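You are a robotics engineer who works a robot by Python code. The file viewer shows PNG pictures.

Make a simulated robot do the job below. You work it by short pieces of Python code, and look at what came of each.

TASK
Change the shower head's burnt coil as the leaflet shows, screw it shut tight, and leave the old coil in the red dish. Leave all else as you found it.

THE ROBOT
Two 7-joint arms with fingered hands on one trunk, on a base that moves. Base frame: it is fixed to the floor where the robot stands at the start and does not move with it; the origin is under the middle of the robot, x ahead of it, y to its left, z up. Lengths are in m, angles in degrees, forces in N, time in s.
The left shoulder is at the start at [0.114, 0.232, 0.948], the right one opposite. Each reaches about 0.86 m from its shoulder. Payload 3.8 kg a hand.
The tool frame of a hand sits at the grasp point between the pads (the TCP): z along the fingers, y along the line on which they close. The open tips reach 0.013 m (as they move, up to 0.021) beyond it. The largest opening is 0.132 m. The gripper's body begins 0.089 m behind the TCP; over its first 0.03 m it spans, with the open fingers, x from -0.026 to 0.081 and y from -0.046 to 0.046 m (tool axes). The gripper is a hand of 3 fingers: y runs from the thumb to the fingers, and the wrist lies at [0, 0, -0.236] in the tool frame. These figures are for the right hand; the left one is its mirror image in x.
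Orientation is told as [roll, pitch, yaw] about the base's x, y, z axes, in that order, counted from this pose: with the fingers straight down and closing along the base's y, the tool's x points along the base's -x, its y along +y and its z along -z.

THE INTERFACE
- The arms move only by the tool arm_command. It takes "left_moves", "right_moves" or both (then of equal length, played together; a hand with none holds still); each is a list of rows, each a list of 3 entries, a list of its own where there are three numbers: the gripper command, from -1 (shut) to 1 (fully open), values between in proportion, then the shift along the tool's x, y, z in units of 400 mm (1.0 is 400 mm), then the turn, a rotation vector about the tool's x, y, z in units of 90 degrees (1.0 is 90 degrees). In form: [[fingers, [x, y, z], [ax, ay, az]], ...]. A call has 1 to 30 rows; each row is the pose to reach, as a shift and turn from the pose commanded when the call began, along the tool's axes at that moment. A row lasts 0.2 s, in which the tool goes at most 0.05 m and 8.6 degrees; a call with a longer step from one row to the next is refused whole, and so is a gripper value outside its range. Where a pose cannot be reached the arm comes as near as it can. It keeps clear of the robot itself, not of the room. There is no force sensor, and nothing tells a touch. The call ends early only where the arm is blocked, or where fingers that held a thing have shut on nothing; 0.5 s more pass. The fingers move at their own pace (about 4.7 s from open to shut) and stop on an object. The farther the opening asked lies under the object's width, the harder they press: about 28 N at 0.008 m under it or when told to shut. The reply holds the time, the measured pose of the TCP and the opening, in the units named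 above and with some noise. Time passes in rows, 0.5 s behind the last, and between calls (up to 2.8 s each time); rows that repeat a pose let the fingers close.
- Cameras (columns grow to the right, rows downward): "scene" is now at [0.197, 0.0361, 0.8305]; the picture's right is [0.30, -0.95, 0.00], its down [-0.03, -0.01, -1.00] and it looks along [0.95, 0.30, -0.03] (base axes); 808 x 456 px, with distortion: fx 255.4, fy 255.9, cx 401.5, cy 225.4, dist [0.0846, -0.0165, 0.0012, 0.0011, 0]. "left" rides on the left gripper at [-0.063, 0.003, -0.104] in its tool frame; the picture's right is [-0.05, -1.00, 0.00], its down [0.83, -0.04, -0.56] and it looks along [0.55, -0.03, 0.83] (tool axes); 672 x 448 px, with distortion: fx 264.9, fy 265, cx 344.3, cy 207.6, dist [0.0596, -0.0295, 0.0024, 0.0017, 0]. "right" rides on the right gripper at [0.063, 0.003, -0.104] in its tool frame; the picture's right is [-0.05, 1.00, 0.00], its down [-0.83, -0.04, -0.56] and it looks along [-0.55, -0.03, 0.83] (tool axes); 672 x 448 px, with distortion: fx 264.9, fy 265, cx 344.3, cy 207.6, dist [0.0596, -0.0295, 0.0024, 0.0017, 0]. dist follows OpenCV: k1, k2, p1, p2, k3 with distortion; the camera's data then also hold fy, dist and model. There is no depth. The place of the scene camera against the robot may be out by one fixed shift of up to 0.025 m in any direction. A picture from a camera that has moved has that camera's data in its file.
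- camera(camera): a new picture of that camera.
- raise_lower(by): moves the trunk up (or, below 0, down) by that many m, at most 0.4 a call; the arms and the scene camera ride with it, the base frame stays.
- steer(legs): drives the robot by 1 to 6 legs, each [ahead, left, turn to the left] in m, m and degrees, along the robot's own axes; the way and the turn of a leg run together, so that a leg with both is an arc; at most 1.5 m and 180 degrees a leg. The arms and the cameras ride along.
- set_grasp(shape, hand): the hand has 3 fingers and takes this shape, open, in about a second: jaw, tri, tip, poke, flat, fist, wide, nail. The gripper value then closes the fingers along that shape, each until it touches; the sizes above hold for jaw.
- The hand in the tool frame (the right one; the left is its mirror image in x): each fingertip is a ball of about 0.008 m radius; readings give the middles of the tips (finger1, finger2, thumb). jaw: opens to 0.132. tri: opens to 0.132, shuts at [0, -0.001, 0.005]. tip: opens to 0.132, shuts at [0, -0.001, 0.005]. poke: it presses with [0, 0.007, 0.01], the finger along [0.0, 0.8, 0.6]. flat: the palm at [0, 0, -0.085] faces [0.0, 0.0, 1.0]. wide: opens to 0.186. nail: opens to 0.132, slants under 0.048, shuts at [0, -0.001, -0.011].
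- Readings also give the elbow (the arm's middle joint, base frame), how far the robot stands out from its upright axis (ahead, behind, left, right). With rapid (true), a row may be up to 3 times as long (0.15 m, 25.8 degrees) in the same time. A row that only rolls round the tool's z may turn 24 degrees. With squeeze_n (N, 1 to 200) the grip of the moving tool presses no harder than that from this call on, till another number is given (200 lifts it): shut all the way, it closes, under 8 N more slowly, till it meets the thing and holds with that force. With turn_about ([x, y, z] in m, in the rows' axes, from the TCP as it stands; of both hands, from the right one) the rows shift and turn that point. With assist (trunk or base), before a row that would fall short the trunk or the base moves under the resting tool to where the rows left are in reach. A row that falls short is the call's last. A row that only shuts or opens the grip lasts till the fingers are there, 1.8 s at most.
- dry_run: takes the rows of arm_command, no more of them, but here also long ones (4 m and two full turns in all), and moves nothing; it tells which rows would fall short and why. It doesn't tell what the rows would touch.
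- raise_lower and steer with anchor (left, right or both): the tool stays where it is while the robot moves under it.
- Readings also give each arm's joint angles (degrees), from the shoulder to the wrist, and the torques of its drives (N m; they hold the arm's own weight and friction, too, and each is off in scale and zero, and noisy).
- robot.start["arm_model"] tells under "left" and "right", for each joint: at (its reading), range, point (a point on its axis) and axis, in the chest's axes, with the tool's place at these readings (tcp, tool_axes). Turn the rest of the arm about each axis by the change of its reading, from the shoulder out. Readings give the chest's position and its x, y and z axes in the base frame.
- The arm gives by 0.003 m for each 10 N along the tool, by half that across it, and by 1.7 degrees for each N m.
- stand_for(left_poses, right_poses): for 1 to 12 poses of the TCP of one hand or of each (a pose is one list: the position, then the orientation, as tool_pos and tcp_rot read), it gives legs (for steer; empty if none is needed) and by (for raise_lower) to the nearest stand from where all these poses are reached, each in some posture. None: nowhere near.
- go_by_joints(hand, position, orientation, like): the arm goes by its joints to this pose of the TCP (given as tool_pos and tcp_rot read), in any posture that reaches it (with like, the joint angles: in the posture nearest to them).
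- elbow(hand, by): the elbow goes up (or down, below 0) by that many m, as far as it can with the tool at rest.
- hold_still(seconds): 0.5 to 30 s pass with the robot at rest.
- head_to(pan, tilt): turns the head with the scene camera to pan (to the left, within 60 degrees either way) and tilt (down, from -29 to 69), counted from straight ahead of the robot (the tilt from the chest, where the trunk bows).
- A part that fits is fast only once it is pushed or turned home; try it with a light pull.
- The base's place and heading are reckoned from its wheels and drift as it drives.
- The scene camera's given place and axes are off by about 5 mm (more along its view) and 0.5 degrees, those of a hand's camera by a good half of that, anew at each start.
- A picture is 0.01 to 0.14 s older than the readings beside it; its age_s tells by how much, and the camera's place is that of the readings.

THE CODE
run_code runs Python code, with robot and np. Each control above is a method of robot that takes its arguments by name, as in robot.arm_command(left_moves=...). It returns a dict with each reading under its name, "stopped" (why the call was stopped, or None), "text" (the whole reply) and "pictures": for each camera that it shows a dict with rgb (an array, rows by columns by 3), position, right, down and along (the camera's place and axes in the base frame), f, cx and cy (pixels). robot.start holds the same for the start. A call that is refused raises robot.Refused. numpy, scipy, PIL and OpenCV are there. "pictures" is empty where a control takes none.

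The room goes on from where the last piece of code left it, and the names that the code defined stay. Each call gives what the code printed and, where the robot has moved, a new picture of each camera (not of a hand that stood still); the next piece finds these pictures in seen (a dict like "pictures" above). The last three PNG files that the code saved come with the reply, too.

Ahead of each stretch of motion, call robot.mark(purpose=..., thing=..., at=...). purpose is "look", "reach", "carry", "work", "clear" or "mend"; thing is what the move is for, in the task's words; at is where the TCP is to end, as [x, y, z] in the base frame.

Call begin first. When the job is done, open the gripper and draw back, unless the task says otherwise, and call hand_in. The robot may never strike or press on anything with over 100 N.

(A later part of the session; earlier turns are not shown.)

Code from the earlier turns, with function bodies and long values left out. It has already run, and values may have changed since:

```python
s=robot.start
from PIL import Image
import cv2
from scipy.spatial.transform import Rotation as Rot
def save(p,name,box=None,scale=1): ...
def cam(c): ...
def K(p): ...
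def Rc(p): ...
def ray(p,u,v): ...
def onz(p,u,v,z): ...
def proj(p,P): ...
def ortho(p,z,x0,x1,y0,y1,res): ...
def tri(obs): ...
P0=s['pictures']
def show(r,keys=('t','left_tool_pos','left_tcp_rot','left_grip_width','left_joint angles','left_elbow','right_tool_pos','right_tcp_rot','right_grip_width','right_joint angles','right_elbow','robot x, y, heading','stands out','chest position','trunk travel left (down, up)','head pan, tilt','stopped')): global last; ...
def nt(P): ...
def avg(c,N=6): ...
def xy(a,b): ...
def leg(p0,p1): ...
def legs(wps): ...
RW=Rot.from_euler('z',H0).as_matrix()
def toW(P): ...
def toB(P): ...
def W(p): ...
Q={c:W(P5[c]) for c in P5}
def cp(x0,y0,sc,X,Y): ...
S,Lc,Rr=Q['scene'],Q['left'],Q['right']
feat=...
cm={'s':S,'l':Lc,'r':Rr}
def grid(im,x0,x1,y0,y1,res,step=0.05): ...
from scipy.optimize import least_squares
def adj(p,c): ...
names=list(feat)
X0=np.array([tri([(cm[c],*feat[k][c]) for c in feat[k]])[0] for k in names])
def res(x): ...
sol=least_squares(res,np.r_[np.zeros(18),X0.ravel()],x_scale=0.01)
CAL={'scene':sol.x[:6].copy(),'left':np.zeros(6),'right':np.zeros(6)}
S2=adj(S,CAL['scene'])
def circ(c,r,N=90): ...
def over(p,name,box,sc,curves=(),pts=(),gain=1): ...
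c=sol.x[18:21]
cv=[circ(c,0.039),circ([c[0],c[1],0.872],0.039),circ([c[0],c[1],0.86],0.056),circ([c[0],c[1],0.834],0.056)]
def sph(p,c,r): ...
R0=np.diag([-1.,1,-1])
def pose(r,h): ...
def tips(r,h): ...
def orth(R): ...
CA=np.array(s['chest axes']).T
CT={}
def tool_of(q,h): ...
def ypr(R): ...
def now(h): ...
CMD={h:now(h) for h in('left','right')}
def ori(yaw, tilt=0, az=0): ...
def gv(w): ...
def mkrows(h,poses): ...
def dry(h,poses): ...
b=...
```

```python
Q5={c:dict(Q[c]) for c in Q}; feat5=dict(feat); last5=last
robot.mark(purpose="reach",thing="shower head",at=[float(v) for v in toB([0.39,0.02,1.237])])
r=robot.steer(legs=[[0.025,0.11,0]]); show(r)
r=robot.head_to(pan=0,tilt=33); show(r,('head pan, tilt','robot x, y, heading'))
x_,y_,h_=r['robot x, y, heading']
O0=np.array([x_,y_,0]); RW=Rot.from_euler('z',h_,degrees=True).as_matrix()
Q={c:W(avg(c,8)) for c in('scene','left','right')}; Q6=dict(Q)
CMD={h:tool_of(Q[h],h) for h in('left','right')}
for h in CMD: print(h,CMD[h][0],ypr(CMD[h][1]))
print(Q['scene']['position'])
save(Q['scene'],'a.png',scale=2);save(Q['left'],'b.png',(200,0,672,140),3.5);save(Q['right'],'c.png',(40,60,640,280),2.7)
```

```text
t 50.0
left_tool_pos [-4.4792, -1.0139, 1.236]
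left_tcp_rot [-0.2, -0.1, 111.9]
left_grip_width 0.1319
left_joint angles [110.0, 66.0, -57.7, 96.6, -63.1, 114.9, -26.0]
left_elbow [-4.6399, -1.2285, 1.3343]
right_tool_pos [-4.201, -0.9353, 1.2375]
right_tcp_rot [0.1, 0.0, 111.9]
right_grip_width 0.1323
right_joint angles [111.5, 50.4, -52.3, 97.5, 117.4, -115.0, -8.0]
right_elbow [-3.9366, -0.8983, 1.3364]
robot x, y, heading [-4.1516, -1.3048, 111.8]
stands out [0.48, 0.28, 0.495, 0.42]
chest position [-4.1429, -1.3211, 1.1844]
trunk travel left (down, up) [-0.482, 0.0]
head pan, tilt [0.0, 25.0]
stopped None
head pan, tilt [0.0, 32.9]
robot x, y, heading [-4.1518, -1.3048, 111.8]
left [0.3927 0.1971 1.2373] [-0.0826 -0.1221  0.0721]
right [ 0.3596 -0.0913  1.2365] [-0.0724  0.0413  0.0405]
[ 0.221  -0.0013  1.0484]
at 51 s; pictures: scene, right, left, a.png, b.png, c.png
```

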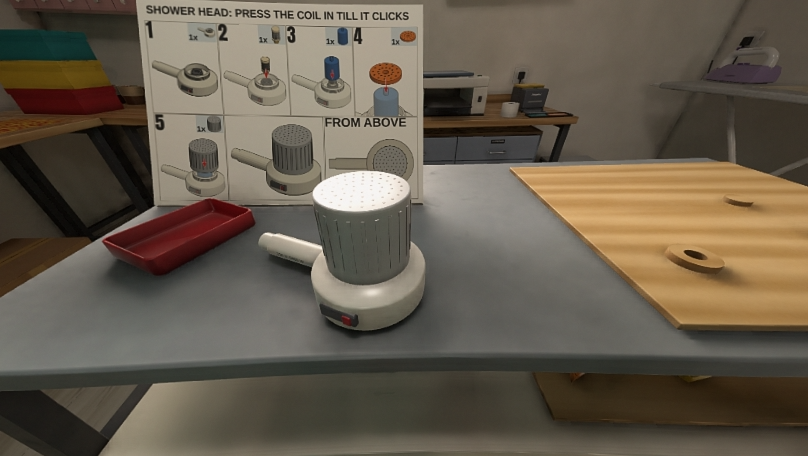

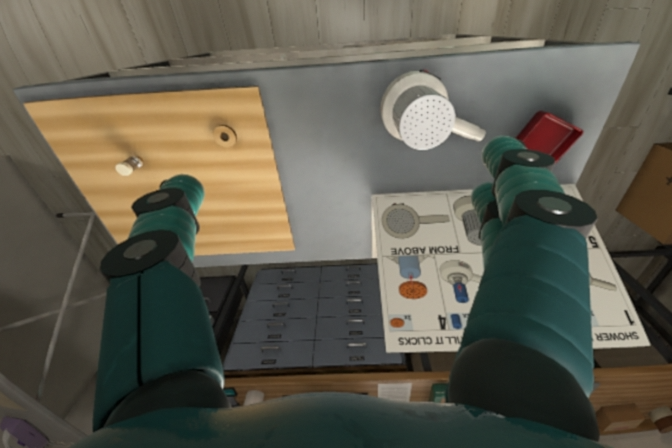

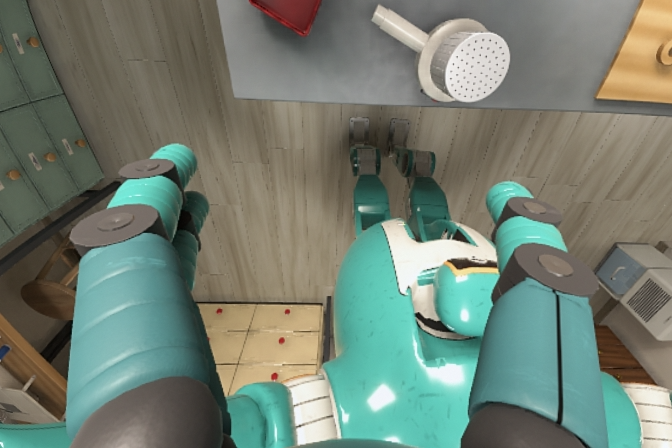

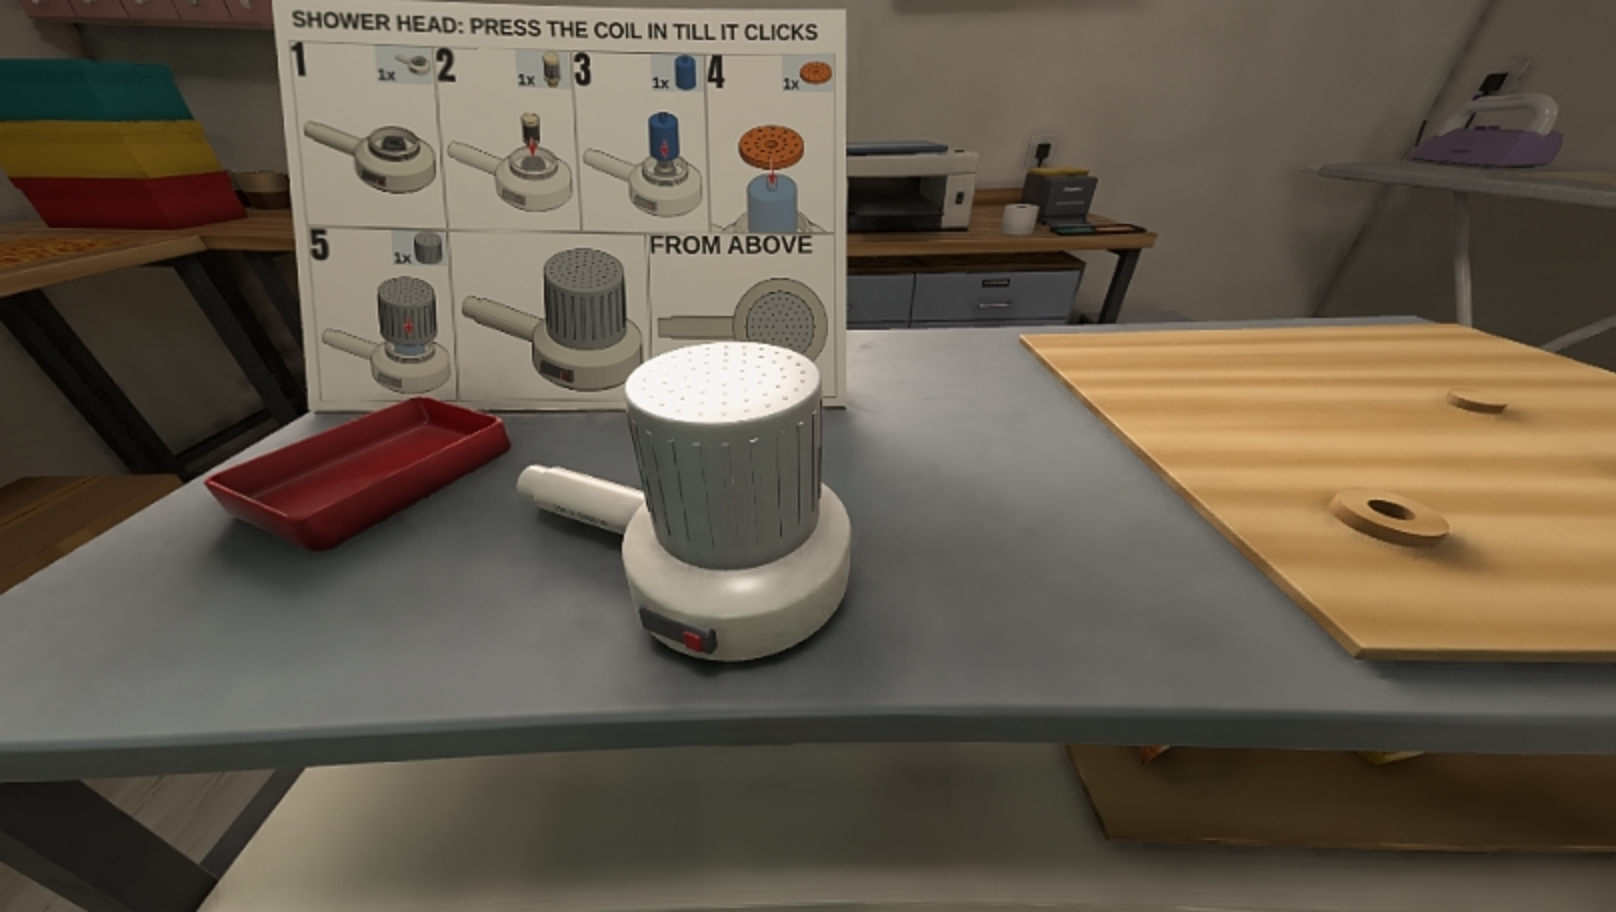

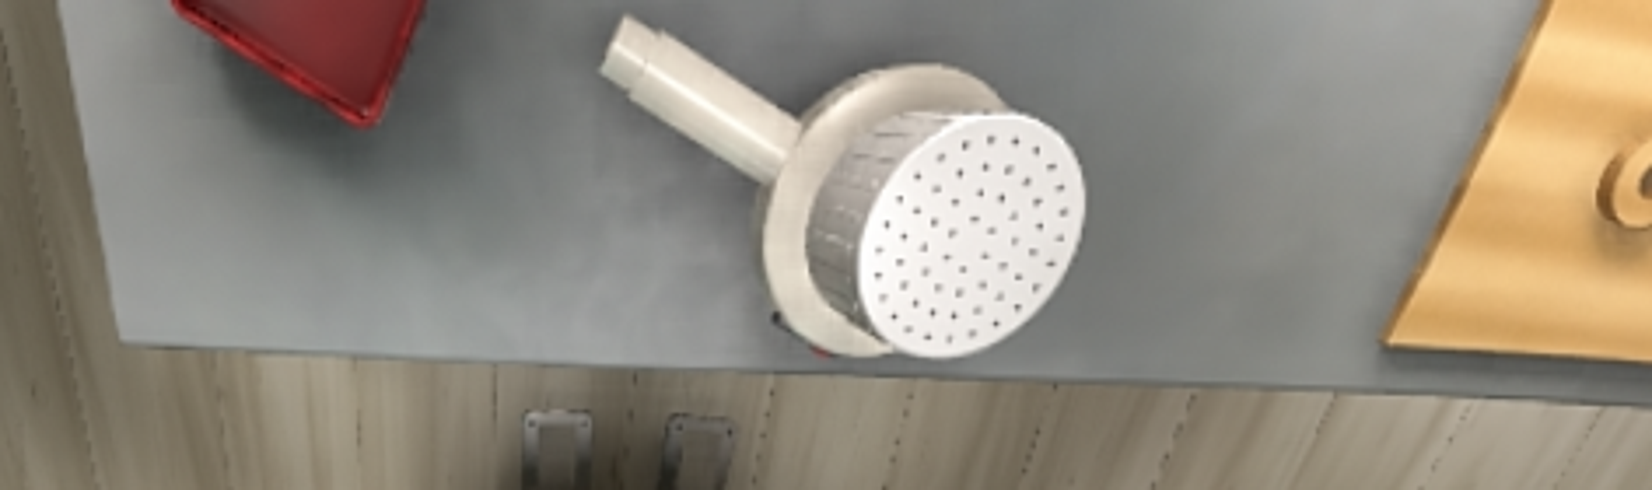

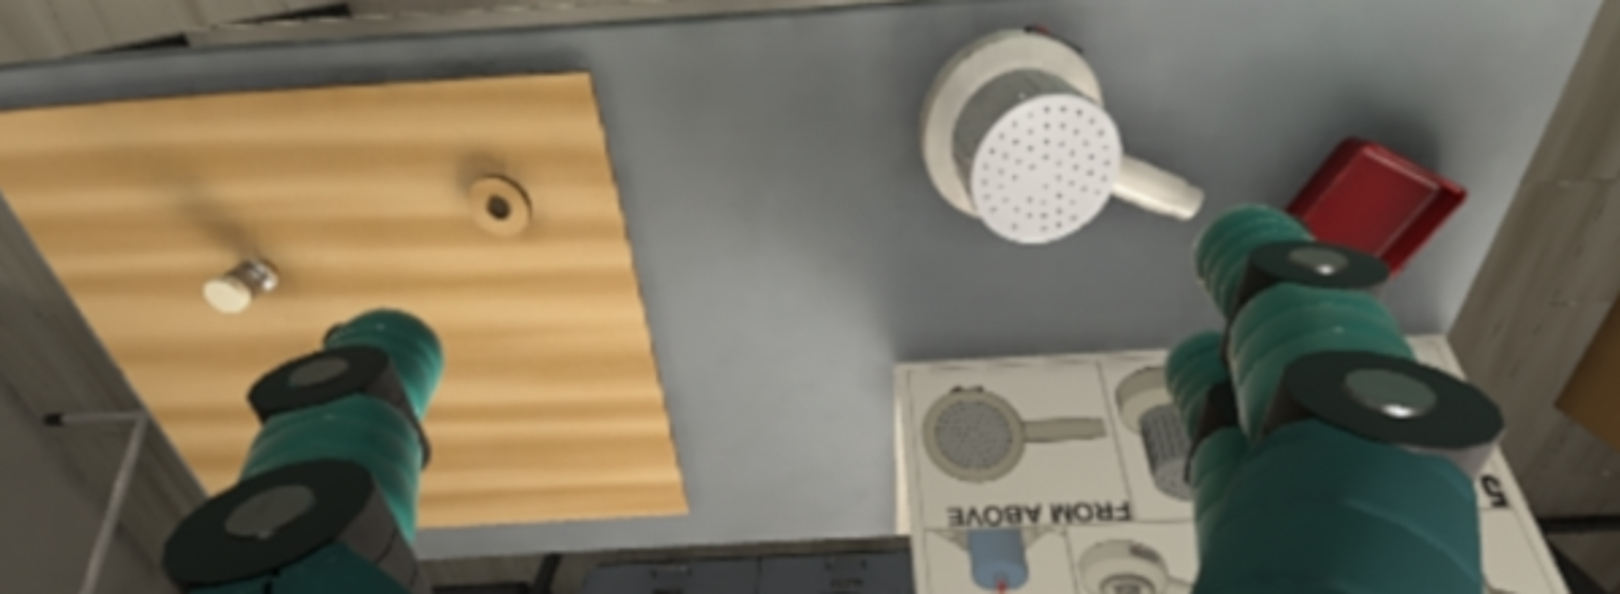

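```python
from scipy.ndimage import map_coordinates, gaussian_filter
def edges(p,uv,nrm,rng=3,sig=0.5):
    im=gaussian_filter(p['rgb'].astype(float),(sig,sig,0)); t=np.arange(-rng,rng+0.01,0.1)
    U=uv[:,None,:]+t[None,:,None]*nrm[:,None,:]
    pr=np.stack([map_coordinates(im[...,k],[U[...,1],U[...,0]],order=3,mode='nearest') for k in range(3)],-1)
    g=np.linalg.norm(np.gradient(pr,axis=1),axis=-1)*10; i=g.argmax(1)
    ok=(i>0)&(i<len(t)-1)&(g.max(1)>4)
    return (uv+t[i,None]*nrm)[ok]
def curve_edges(p,C,rng=3):
    uv=proj(p,C); d=np.gradient(uv,axis=0); d/=np.linalg.norm(d,axis=1)[:,None]+1e-9
    return edges(p,uv,np.stack([d[:,1],-d[:,0]],1),rng)
def arc_edges(p,c,r,a0,a1,rng=4,N=14):
    a=np.radians(np.linspace(a0,a1,N)); nr=np.stack([np.cos(a),-np.sin(a)],1)
    return edges(p,np.array(c)+r*nr,nr,rng)
def rays(p,uv):
    x=cv2.undistortPointsIter(np.array(uv,float).reshape(-1,1,2),K(p),np.array(p['dist'],float),None,None,(3,30,1e-9))[:,0]
    d=np.c_[x,np.ones(len(x))]@Rc(p).T; return d/np.linalg.norm(d,axis=1)[:,None]
def dots(p,box,sc,sets,im=None):
    if im is None: im=over(p,None,box,sc)
    for E in sets:
        for q in (E+0.5-box[:2])*sc: cv2.circle(im,(int(q[0]),int(q[1])),2,(255,0,0),-1)
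    return im
TE={'right':[arc_edges(Q['right'],(501,154),18,95,195),arc_edges(Q['right'],(488,199),17,100,190),arc_edges(Q['right'],(186,192),18,-15,95)],
'left':[arc_edges(Q['left'],(178,161),18,-15,85),arc_edges(Q['left'],(192,207),17,-10,80),arc_edges(Q['left'],(505,199),18,85,195)]}
for h,f in(('right','a.png'),('left','b.png')):
    save(np.hstack([dots(Q[h],(140,125,230,235),8,TE[h]),dots(Q[h],(455,125,545,235),8,TE[h])]),f)
f6={'cap':{'s':(362.3,189),'l':cp(200,0,3.5,969,243),'r':cp(40,60,2.7,1046,171)},
'bcorner':{'s':(680,324.5),'l':cp(200,0,3.5,1390,344),'r':cp(40,60,2.7,588,72)},
'bfar':{'s':(509.3,167.3),'r':cp(40,60,2.7,686,513)},
'ring':{'s':(694.5,254.3),'r':cp(40,60,2.7,498,207)},
'pipe':{'l':cp(200,0,3.5,612,42),'r':cp(40,60,2.7,1198,206)},
'leaf tr':{'s':(422.3,4.5),'r':(386,351.5)},
'dish c':{'s':(102,241),'r':cp(40,60,2.7,1467,192),'l':cp(200,0,3.5,170,3)}}
cm={'s':adj(Q['scene'],CAL['scene']),'l':Q['left'],'r':Q['right']}
for k,f in f6.items(): print(k,tri([(cm[c],*f[c]) for c in f]))
```

```text
cap (array([0.4185, 0.0263, 0.9436]), [array([ 1.9, -1.4]), array([-2.2,  0.7]), array([-0.4,  0.2])])
bcorner (array([ 0.3738, -0.2454,  0.8346]), [array([ 1.8, -0.8]), array([-1.9,  0.2]), array([-0.4,  0.5])])
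bfar (array([ 0.7582, -0.24  ,  0.8346]), [array([1. , 0.3]), array([0.8, 0.3])])
ring (array([ 0.4546, -0.3238,  0.8451]), [array([0.7, 0.2]), array([0.3, 0.2])])
pipe (array([0.4766, 0.1574, 0.8545]), [array([-0.5,  0.9]), array([-0.4,  0.6])])
leaf tr (array([ 0.7571, -0.0396,  1.0957]), [array([1.1, 0.4]), array([1.1, 0.2])])
dish c (array([0.4802, 0.3411, 0.8451]), [array([1.9, 0.4]), array([0.9, 0.4]), array([0.2, 0.9])])
at 51 s; pictures: a.png, b.png
```

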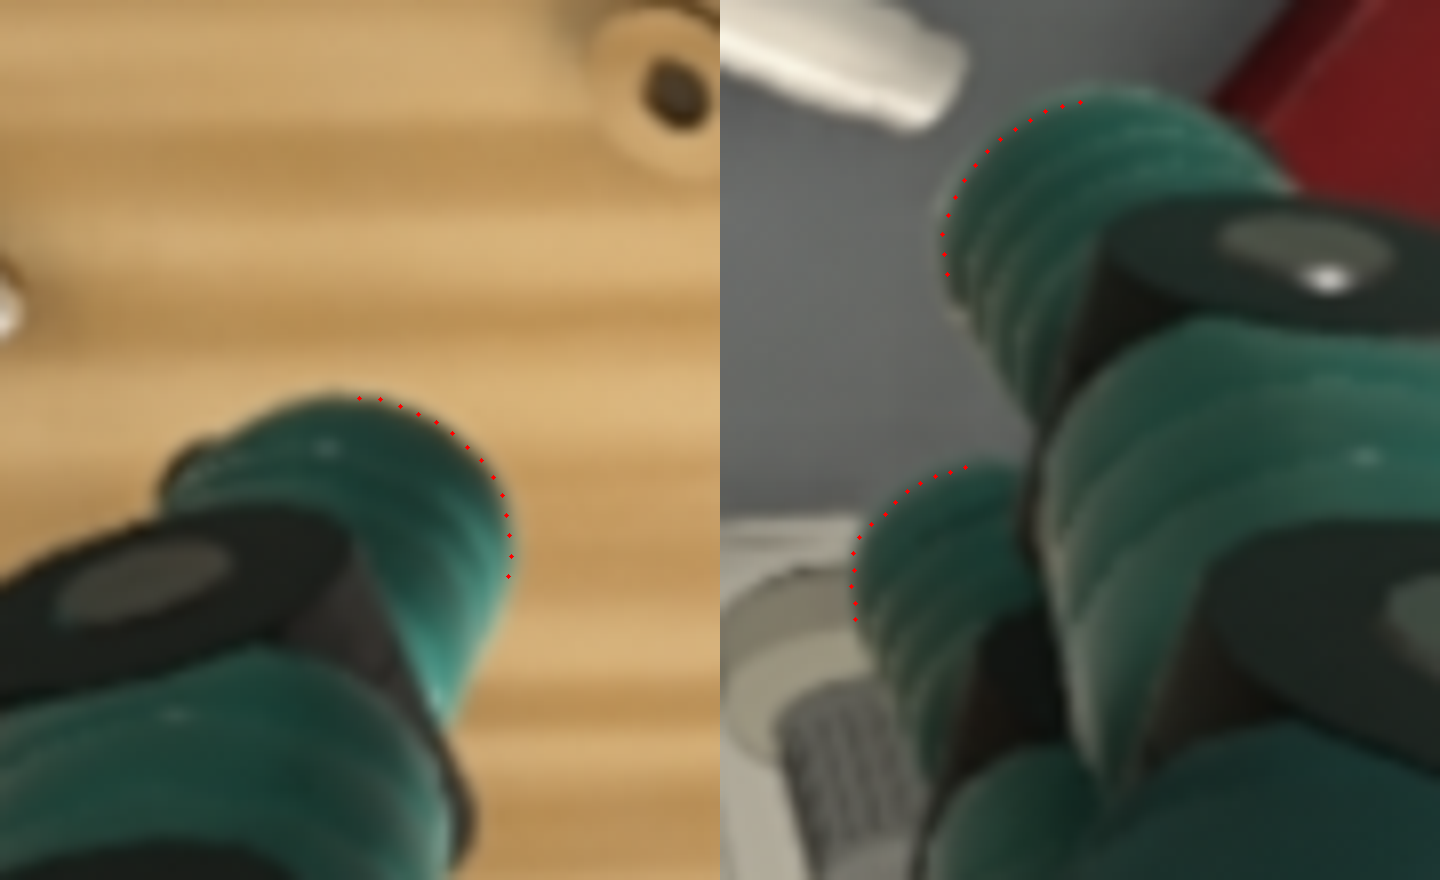

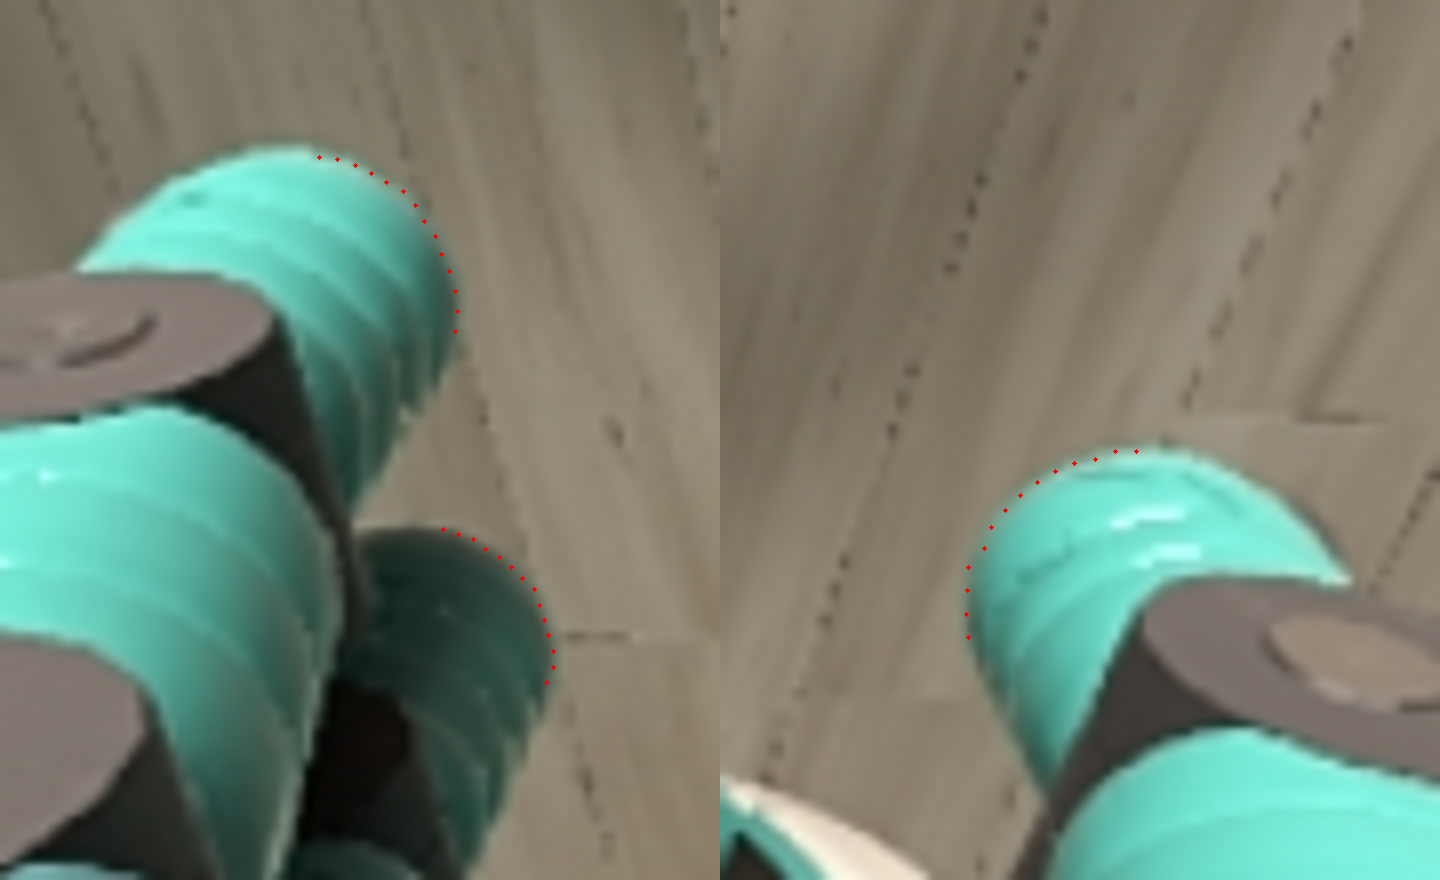

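```python
TIP={'right':np.array([[0.012,0.074,0.005],[-0.012,0.074,0.005],[0,-0.075,0.004]])}; TIP['left']=TIP['right']*[-1,1,1]
def sphres(q,E,c,r):
    d=rays(q,E); v=c-q['position']; return np.linalg.norm(np.cross(d,v),axis=1)-r
def onzs(q,E,z):
    d=rays(q,E); return q['position']+d*((z-q['position'][2])/d[:,2])[:,None]
sets=[(Q5,{k:feat5[k] for k in('cap','ring','bcorner','bfar','leaf br','boss')}),(Q6,{k:f6[k] for k in f6 if k!='dish c'})]
keys=[(i,k) for i,(q,f) in enumerate(sets) for k in f]
full={'s':'scene','l':'left','r':'right'}
X0=np.array([tri([(adj(sets[i][0][full[c]],CAL[full[c]]),*uv) for c,uv in sets[i][1][k].items()])[0] for i,k in keys])
def res(x):
    o=[]; X=x[19:].reshape(-1,3); cc=[]
    for q,f in sets:
        cc.append({'s':adj(q['scene'],np.r_[Rc(q['scene']).T@x[:3],x[3:6]]),'l':adj(q['left'],x[6:12]),'r':adj(q['right'],x[12:18])})
    for j,(i,k) in enumerate(keys):
        for c,uv in sets[i][1][k].items(): o+=list((proj(cc[i][c],X[j])[0]-uv)/0.5)
    for h in('left','right'):
        P,R=tool_of(Q6[h],h)
        for E,t in zip(TE[h],TIP[h]): o+=list(sphres(cc[1][h[0]],E,P+R@t,x[18])/0.001)
    o+=list(x[0:3]/0.015)+list(x[3:6]/0.007)+list(x[6:9]/[0.002,0.002,0.003])+list(x[9:12]/0.004)+list(x[12:15]/[0.002,0.002,0.003])+list(x[15:18]/0.004)+[(x[18]-0.008)/0.0005]
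    z=lambda i,k:X[keys.index((i,k)),2]
    o+=[(z(1,'bcorner')-z(1,'bfar'))/0.001]+[(z(0,k)-z(1,k))/0.001 for k in('cap','ring','bcorner','bfar')]
    return np.array(o)
sol=least_squares(res,np.r_[np.zeros(18),0.008,X0.ravel()],x_scale=0.01,loss='soft_l1')
print(sol.cost,sol.x[:18].reshape(3,6),sol.x[18]); sd=np.sqrt(np.diag(np.linalg.inv(sol.jac.T@sol.jac))); print(sd[:18].reshape(3,6))
for k,X in zip(keys,sol.x[19:].reshape(-1,3)): print(k,X)
x=sol.x; CAL={'scene':np.r_[Rc(Q6['scene']).T@x[:3],x[3:6]],'left':x[6:12].copy(),'right':x[12:18].copy()}
A={c:adj(Q6[c],CAL[c]) for c in Q6}
C0=x[19:].reshape(-1,3)[keys.index((1,'cap'))]; PE=x[19:].reshape(-1,3)[keys.index((1,'pipe'))]
d=PE-C0; print(np.degrees(np.arctan2(d[1],d[0])),np.linalg.norm(d[:2]))
def ring3(c,ax,r,N=40):
    ax=np.array(ax)/np.linalg.norm(ax); a=np.cross(ax,[0.01,0.02,1] if abs(ax[2])<0.9 else [1,0,0]); a/=np.linalg.norm(a); b=np.cross(ax,a); t=np.linspace(0,2*np.pi,N)
    return np.array(c)+r*(np.outer(np.cos(t),a)+np.outer(np.sin(t),b))
u=np.r_[d[:2]/np.linalg.norm(d[:2]),0]; c=C0
cv=[circ(c,0.039),circ([c[0],c[1],c[2]-0.072],0.039),circ([c[0],c[1],c[2]-0.082],0.056),circ([c[0],c[1],c[2]-0.109],0.056),ring3(PE,u,0.0105),ring3(PE-0.014*u,u,0.0125),ring3(PE-0.085*u,u,0.0125)]
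over(A['scene'],'a.png',(245,160,445,340),6,cv);over(A['left'],'b.png',(360,0,530,110),7,cv);over(A['right'],'c.png',(370,60,500,160),8,cv);
```

```text
19.510400349356683 [[ 0.0044 -0.0012 -0.008   0.0005  0.0066  0.01  ]
 [-0.0008 -0.0009  0.001  -0.0009  0.0014  0.0019]
 [ 0.0028  0.0019 -0.0033 -0.0061 -0.0004  0.0004]] 0.008251818790052644
[[0.0017 0.0015 0.0022 0.0035 0.0039 0.0035]
 [0.0006 0.0006 0.001  0.0037 0.0031 0.0028]
 [0.0006 0.0007 0.0011 0.0046 0.0033 0.0026]]
(0, 'cap') [0.449  0.1361 0.9516]
(0, 'ring') [ 0.4847 -0.2135  0.8508]
(0, 'bcorner') [ 0.4039 -0.1328  0.8404]
(0, 'bfar') [ 0.7929 -0.1315  0.8399]
(0, 'leaf br') [0.6379 0.0653 0.8369]
(0, 'boss') [ 0.616  -0.3955  0.849 ]
(1, 'cap') [0.4197 0.0285 0.9511]
(1, 'bcorner') [ 0.3758 -0.2413  0.8403]
(1, 'bfar') [ 0.7615 -0.2388  0.8401]
(1, 'ring') [ 0.4568 -0.3212  0.8508]
(1, 'pipe') [0.4768 0.1577 0.8647]
(1, 'leaf tr') [ 0.7582 -0.039   1.102 ]
66.18342390860828 0.14123018165148038
at 51 s; pictures: a.png, b.png, c.png
```

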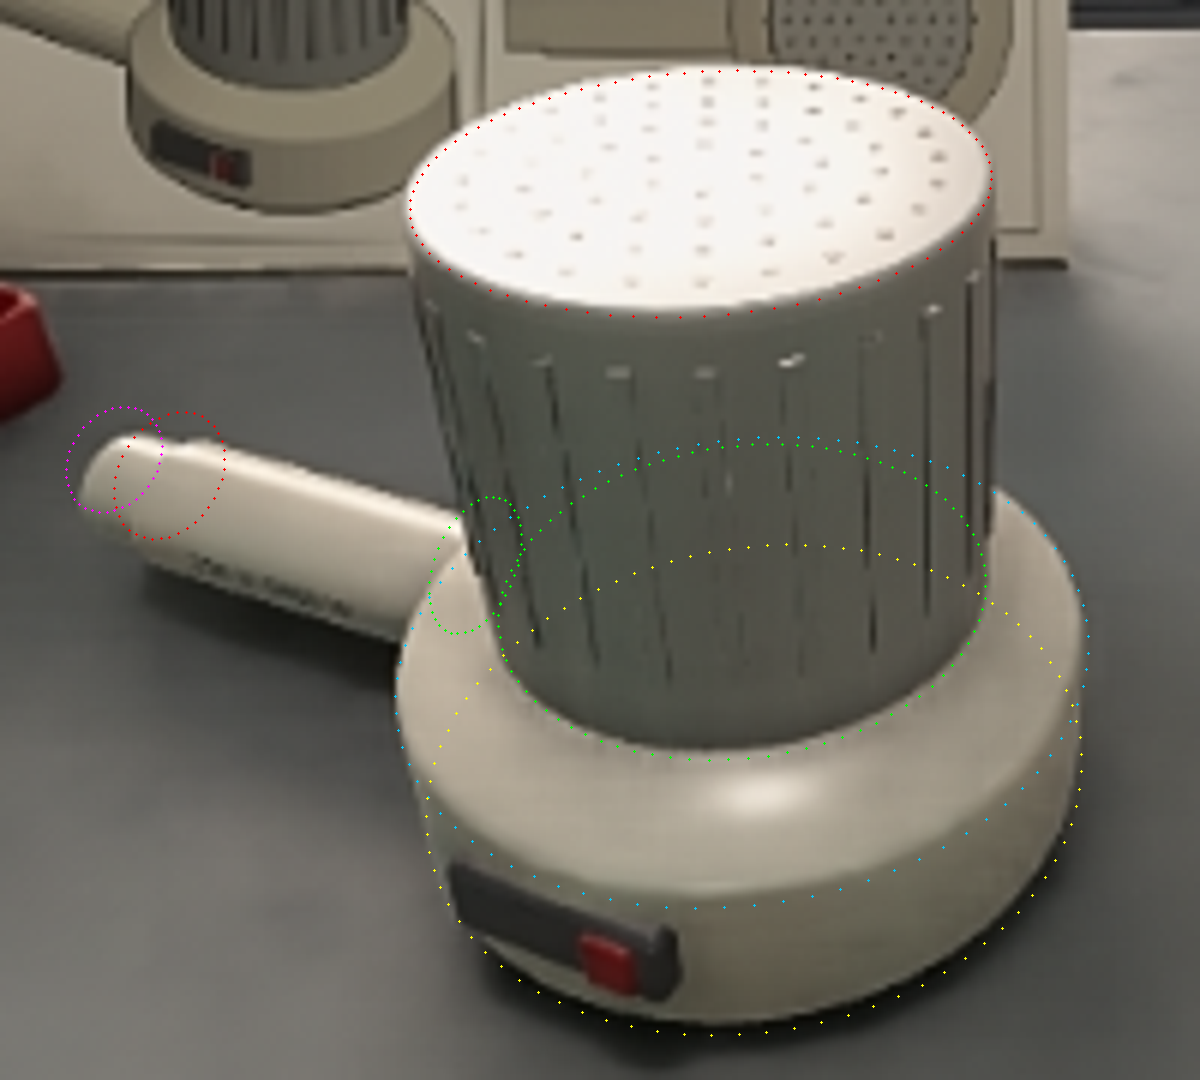

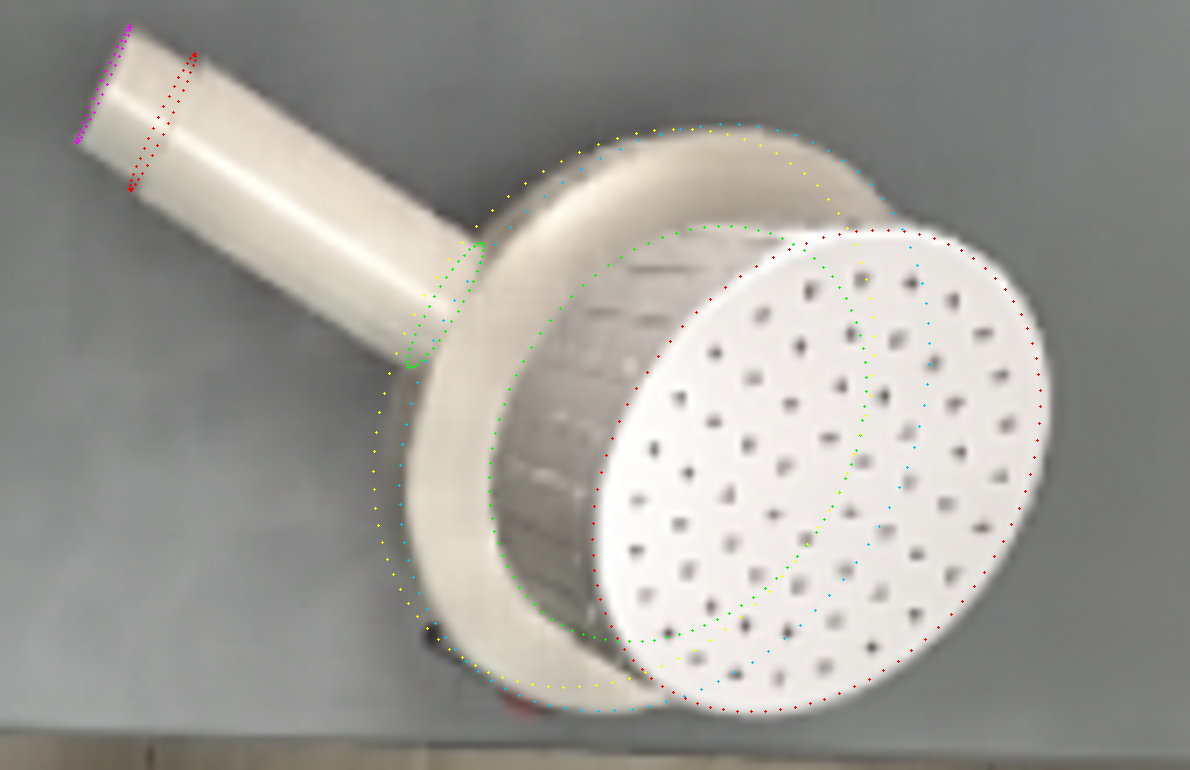

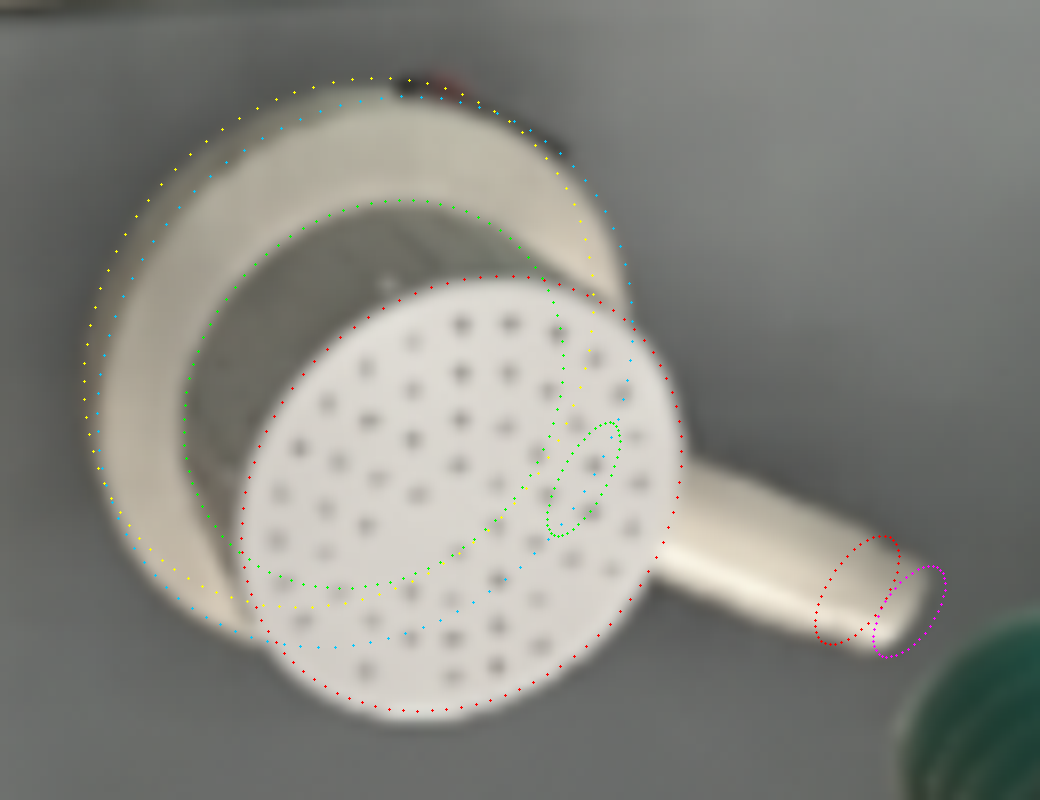

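```python
from scipy.ndimage import gaussian_filter1d
def st(P,yaw,w,tilt=0,az=0): return np.array([*P,yaw,tilt*np.cos(np.radians(az)),tilt*np.sin(np.radians(az)),w],float)
def st2pose(v): return v[:3].copy(),ori(v[3],np.hypot(v[4],v[5]),np.degrees(np.arctan2(v[5],v[4]))),gv(v[6])
def pose2st(P,R,w,yaw0=0):
    z=R[:,2]; tl=np.degrees(np.arccos(np.clip(-z[2],-1,1))); az=np.degrees(np.arctan2(z[1],z[0]))
    Y=(ori(0,tl,az)@R0).T@R@R0; y=np.degrees(np.arctan2(Y[1,0],Y[0,0])); y+=360*np.round((yaw0-y)/360)
    return st(P,y,w,tl,az)
ST={h:pose2st(*CMD[h],0.132) for h in CMD}
def plan(paths,v=0.035,w=8.0,smooth=0.5,roll=False):
    hs=list(paths); Wp=np.hstack([np.array([ST[h]]+list(paths[h])) for h in hs])
    def cost(a,b):
        c=1e-3
        for i in range(len(hs)):
            p,q=a[7*i:7*i+7],b[7*i:7*i+7]
            c=max(c,np.linalg.norm(q[:3]-p[:3])/v,np.degrees(Rot.from_matrix(st2pose(p)[1].T@st2pose(q)[1]).magnitude())/w)
        return c
    D=[Wp[0]]
    for a,b in zip(Wp[:-1],Wp[1:]): D+=[a+(b-a)*t for t in np.linspace(0,1,21)[1:]]
    D=np.array(D); T=np.r_[0,np.cumsum([cost(a,b) for a,b in zip(D[:-1],D[1:])])]
    pad=2*smooth; N=max(1,int(np.ceil(T[-1]+2*pad))); tg=np.arange(-pad-3,T[-1]+pad+3,0.02)
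    G=np.stack([np.interp(tg,T,D[:,k]) for k in range(D.shape[1])],1)
    if smooth>0: G=gaussian_filter1d(G,smooth/0.02,axis=0,mode='nearest')
    ts=np.linspace(-pad,T[-1]+pad,N+1)[1:]
    Rw=np.stack([np.interp(ts,tg,G[:,k]) for k in range(D.shape[1])],1); Rw[-1]=Wp[-1]
    return {h:Rw[:,7*i:7*i+7] for i,h in enumerate(hs)}
def drys(pl):
    n_=len(next(iter(pl.values()))); idx=np.unique(np.linspace(0,n_-1,min(n_,30)).round().astype(int))
    return robot.dry_run(**{h+'_moves':mkrows(h,[st2pose(pl[h][i]) for i in idx]) for h in pl})['text']
def run(pl,**kw):
    global last
    n_=len(next(iter(pl.values())))
    for i in range(0,n_,30):
        r=robot.arm_command(**{h+'_moves':mkrows(h,[st2pose(v) for v in pl[h][i:i+30]]) for h in pl},**kw); last=r
        for h in pl:
            ST[h]=np.array(pl[h][i:i+30][-1]).copy(); CMD[h]=st2pose(ST[h])[:2]
        ex=[l for l in r['text'].split('\n') if l.split(':')[0] not in s]
        if ex or r['stopped']: print('NOTE',r['stopped'],ex)
        if r['stopped'] or any('short' in l for l in ex): return False
    return True
np.set_printoptions(linewidth=160)
def status(hs=('left','right')):
    for h in hs:
        m=pose2st(*now(h),last[h+'_grip_width'],ST[h][3])
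        print(h,'cmd',ST[h],'\n   err mm',np.round((m[:3]-ST[h][:3])*1000,1),'deg',np.round(m[3:6]-ST[h][3:6],2),'w',m[6],'q',last[h+'_joint angles'],'\n   tq',last[h+'_joint torques'],'tips',last[h+'_fingertips'])
    print('t',last['t'],'chest',toW(last['chest position']),'base',last['robot x, y, heading'])
def mark(pu,th,P): robot.mark(purpose=pu,thing=th,at=[round(float(v),4) for v in toB(np.array(P)[:3])])
AX=C0[:2].copy(); PA=66.5; U=np.array([np.cos(np.radians(PA)),np.sin(np.radians(PA)),0])
Lg=st(np.r_[AX,0.859]+0.104*U,PA,0.06,22,PA+180); Lpre=Lg.copy(); Lpre[:3]-=0.05*st2pose(Lg)[1][:,2]
Rpre=st([*AX,0.99],-140,0.112)
pl=plan({'left':[st([0.46,0.2,1.02],45,0.08,15,246),Lpre],'right':[st([0.40,-0.05,1.09],-90,0.12),Rpre]})
print(len(pl['left']),drys(pl))
```

```text
20 every row is in reach
left fingertips at the last pose, as now bent (base frame): [[-4.467, -0.996, 0.895], [-4.445, -0.996, 0.904], [-4.452, -0.847, 0.901]]
right fingertips at the last pose, as now bent (base frame): [[-4.31, -0.853, 0.986], [-4.289, -0.865, 0.986], [-4.369, -0.99, 0.987]]
at 51 s; pictures: scene
```

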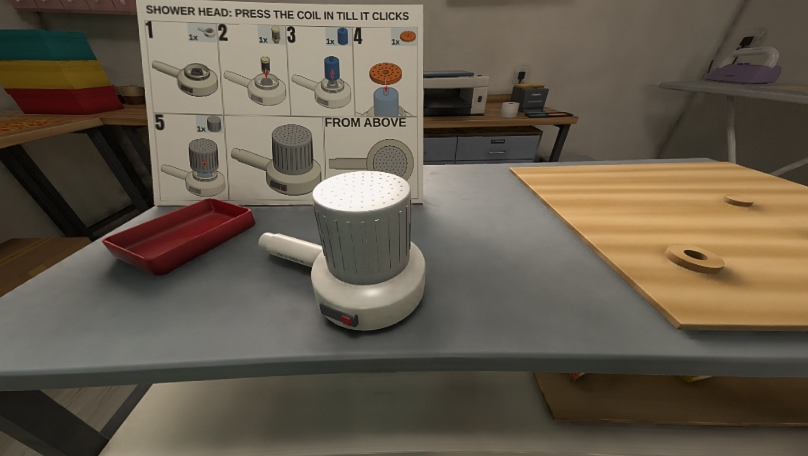

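```python
mark('reach','shower head',Rpre)
run(pl); status()
LOG=[]
def snap(N=5,cs=('scene','left','right')):
    global Q,A
    Q={c:W(avg(c,N)) for c in cs}; A={c:adj(Q[c],CAL[c]) for c in Q}
    LOG.append((Q,{k:v for k,v in last.items() if k!='pictures'})); return len(LOG)-1
def tipsW(h,i=-1):
    Qi,ri=LOG[i]; P,R=tool_of(Qi[h],h); return P+np.array(ri[h+'_fingertips'])@R.T
snap(); print(Q['scene']['position'],Q['scene']['along'],Q6['scene']['along'])
PE[2]=0.858
cv=[circ(c,0.039),circ([c[0],c[1],c[2]-0.070],0.040),circ([c[0],c[1],c[2]-0.082],0.055),circ([c[0],c[1],c[2]-0.109],0.055),ring3(PE,u,0.0105),ring3(PE-0.014*u,u,0.013),ring3(PE-0.085*u,u,0.013)]
def tipc(c): return [sph(A[c],t,0.008) for h in('left','right') for t in tipsW(h)]
over(A['scene'],'a.png',(200,60,480,340),4,cv+tipc('scene'));over(A['left'],'b.png',(0,0,672,448),2,cv+tipc('left'));over(A['right'],'c.png',(0,0,672,448),2,cv+tipc('right'));
```

```text
NOTE None ["left joints allow a turn about the tool's z of: [190.0, -190.0]", "right joints allow a turn about the tool's z of: [70.0, -300.0]"]
left cmd [  0.4687   0.141    0.9054  66.5     -8.7725 -20.1753   0.06  ] 
   err mm [-0.8  0.3  0.3] deg [-0.   -0.21 -0.09] w 0.06 q [84.0, 56.8, -82.4, 88.5, -67.0, 67.8, 18.4] 
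   tq [18.55, 5.75, 7.37, -1.42, 0.21, -0.23, -0.15] tips [[-0.0124, 0.0377, 0.0045], [0.0116, 0.0376, 0.0045], [-0.0006, -0.0402, 0.0044]]
right cmd [   0.4197    0.0285    0.99   -140.        0.        0.        0.112 ] 
   err mm [1.  0.2 1.5] deg [-0.1   0.08  0.22] w 0.1119 q [112.8, 31.6, -93.2, 91.1, 109.1, -73.8, 128.1] 
   tq [18.95, 6.17, 4.91, -1.43, -0.15, 0.02, 0.01] tips [[0.0118, 0.0642, 0.0053], [-0.0119, 0.0639, 0.0049], [-0.0003, -0.065, 0.0047]]
t 55.6 chest [-0.0182 -0.0024  1.1842] base [-4.1517, -1.3049, 111.8]
[ 0.2208 -0.0013  1.048 ] [ 0.8396  0.002  -0.5432] [ 0.8395  0.0021 -0.5433]
at 56 s; pictures: scene, right, left, a.png, b.png, c.png
```

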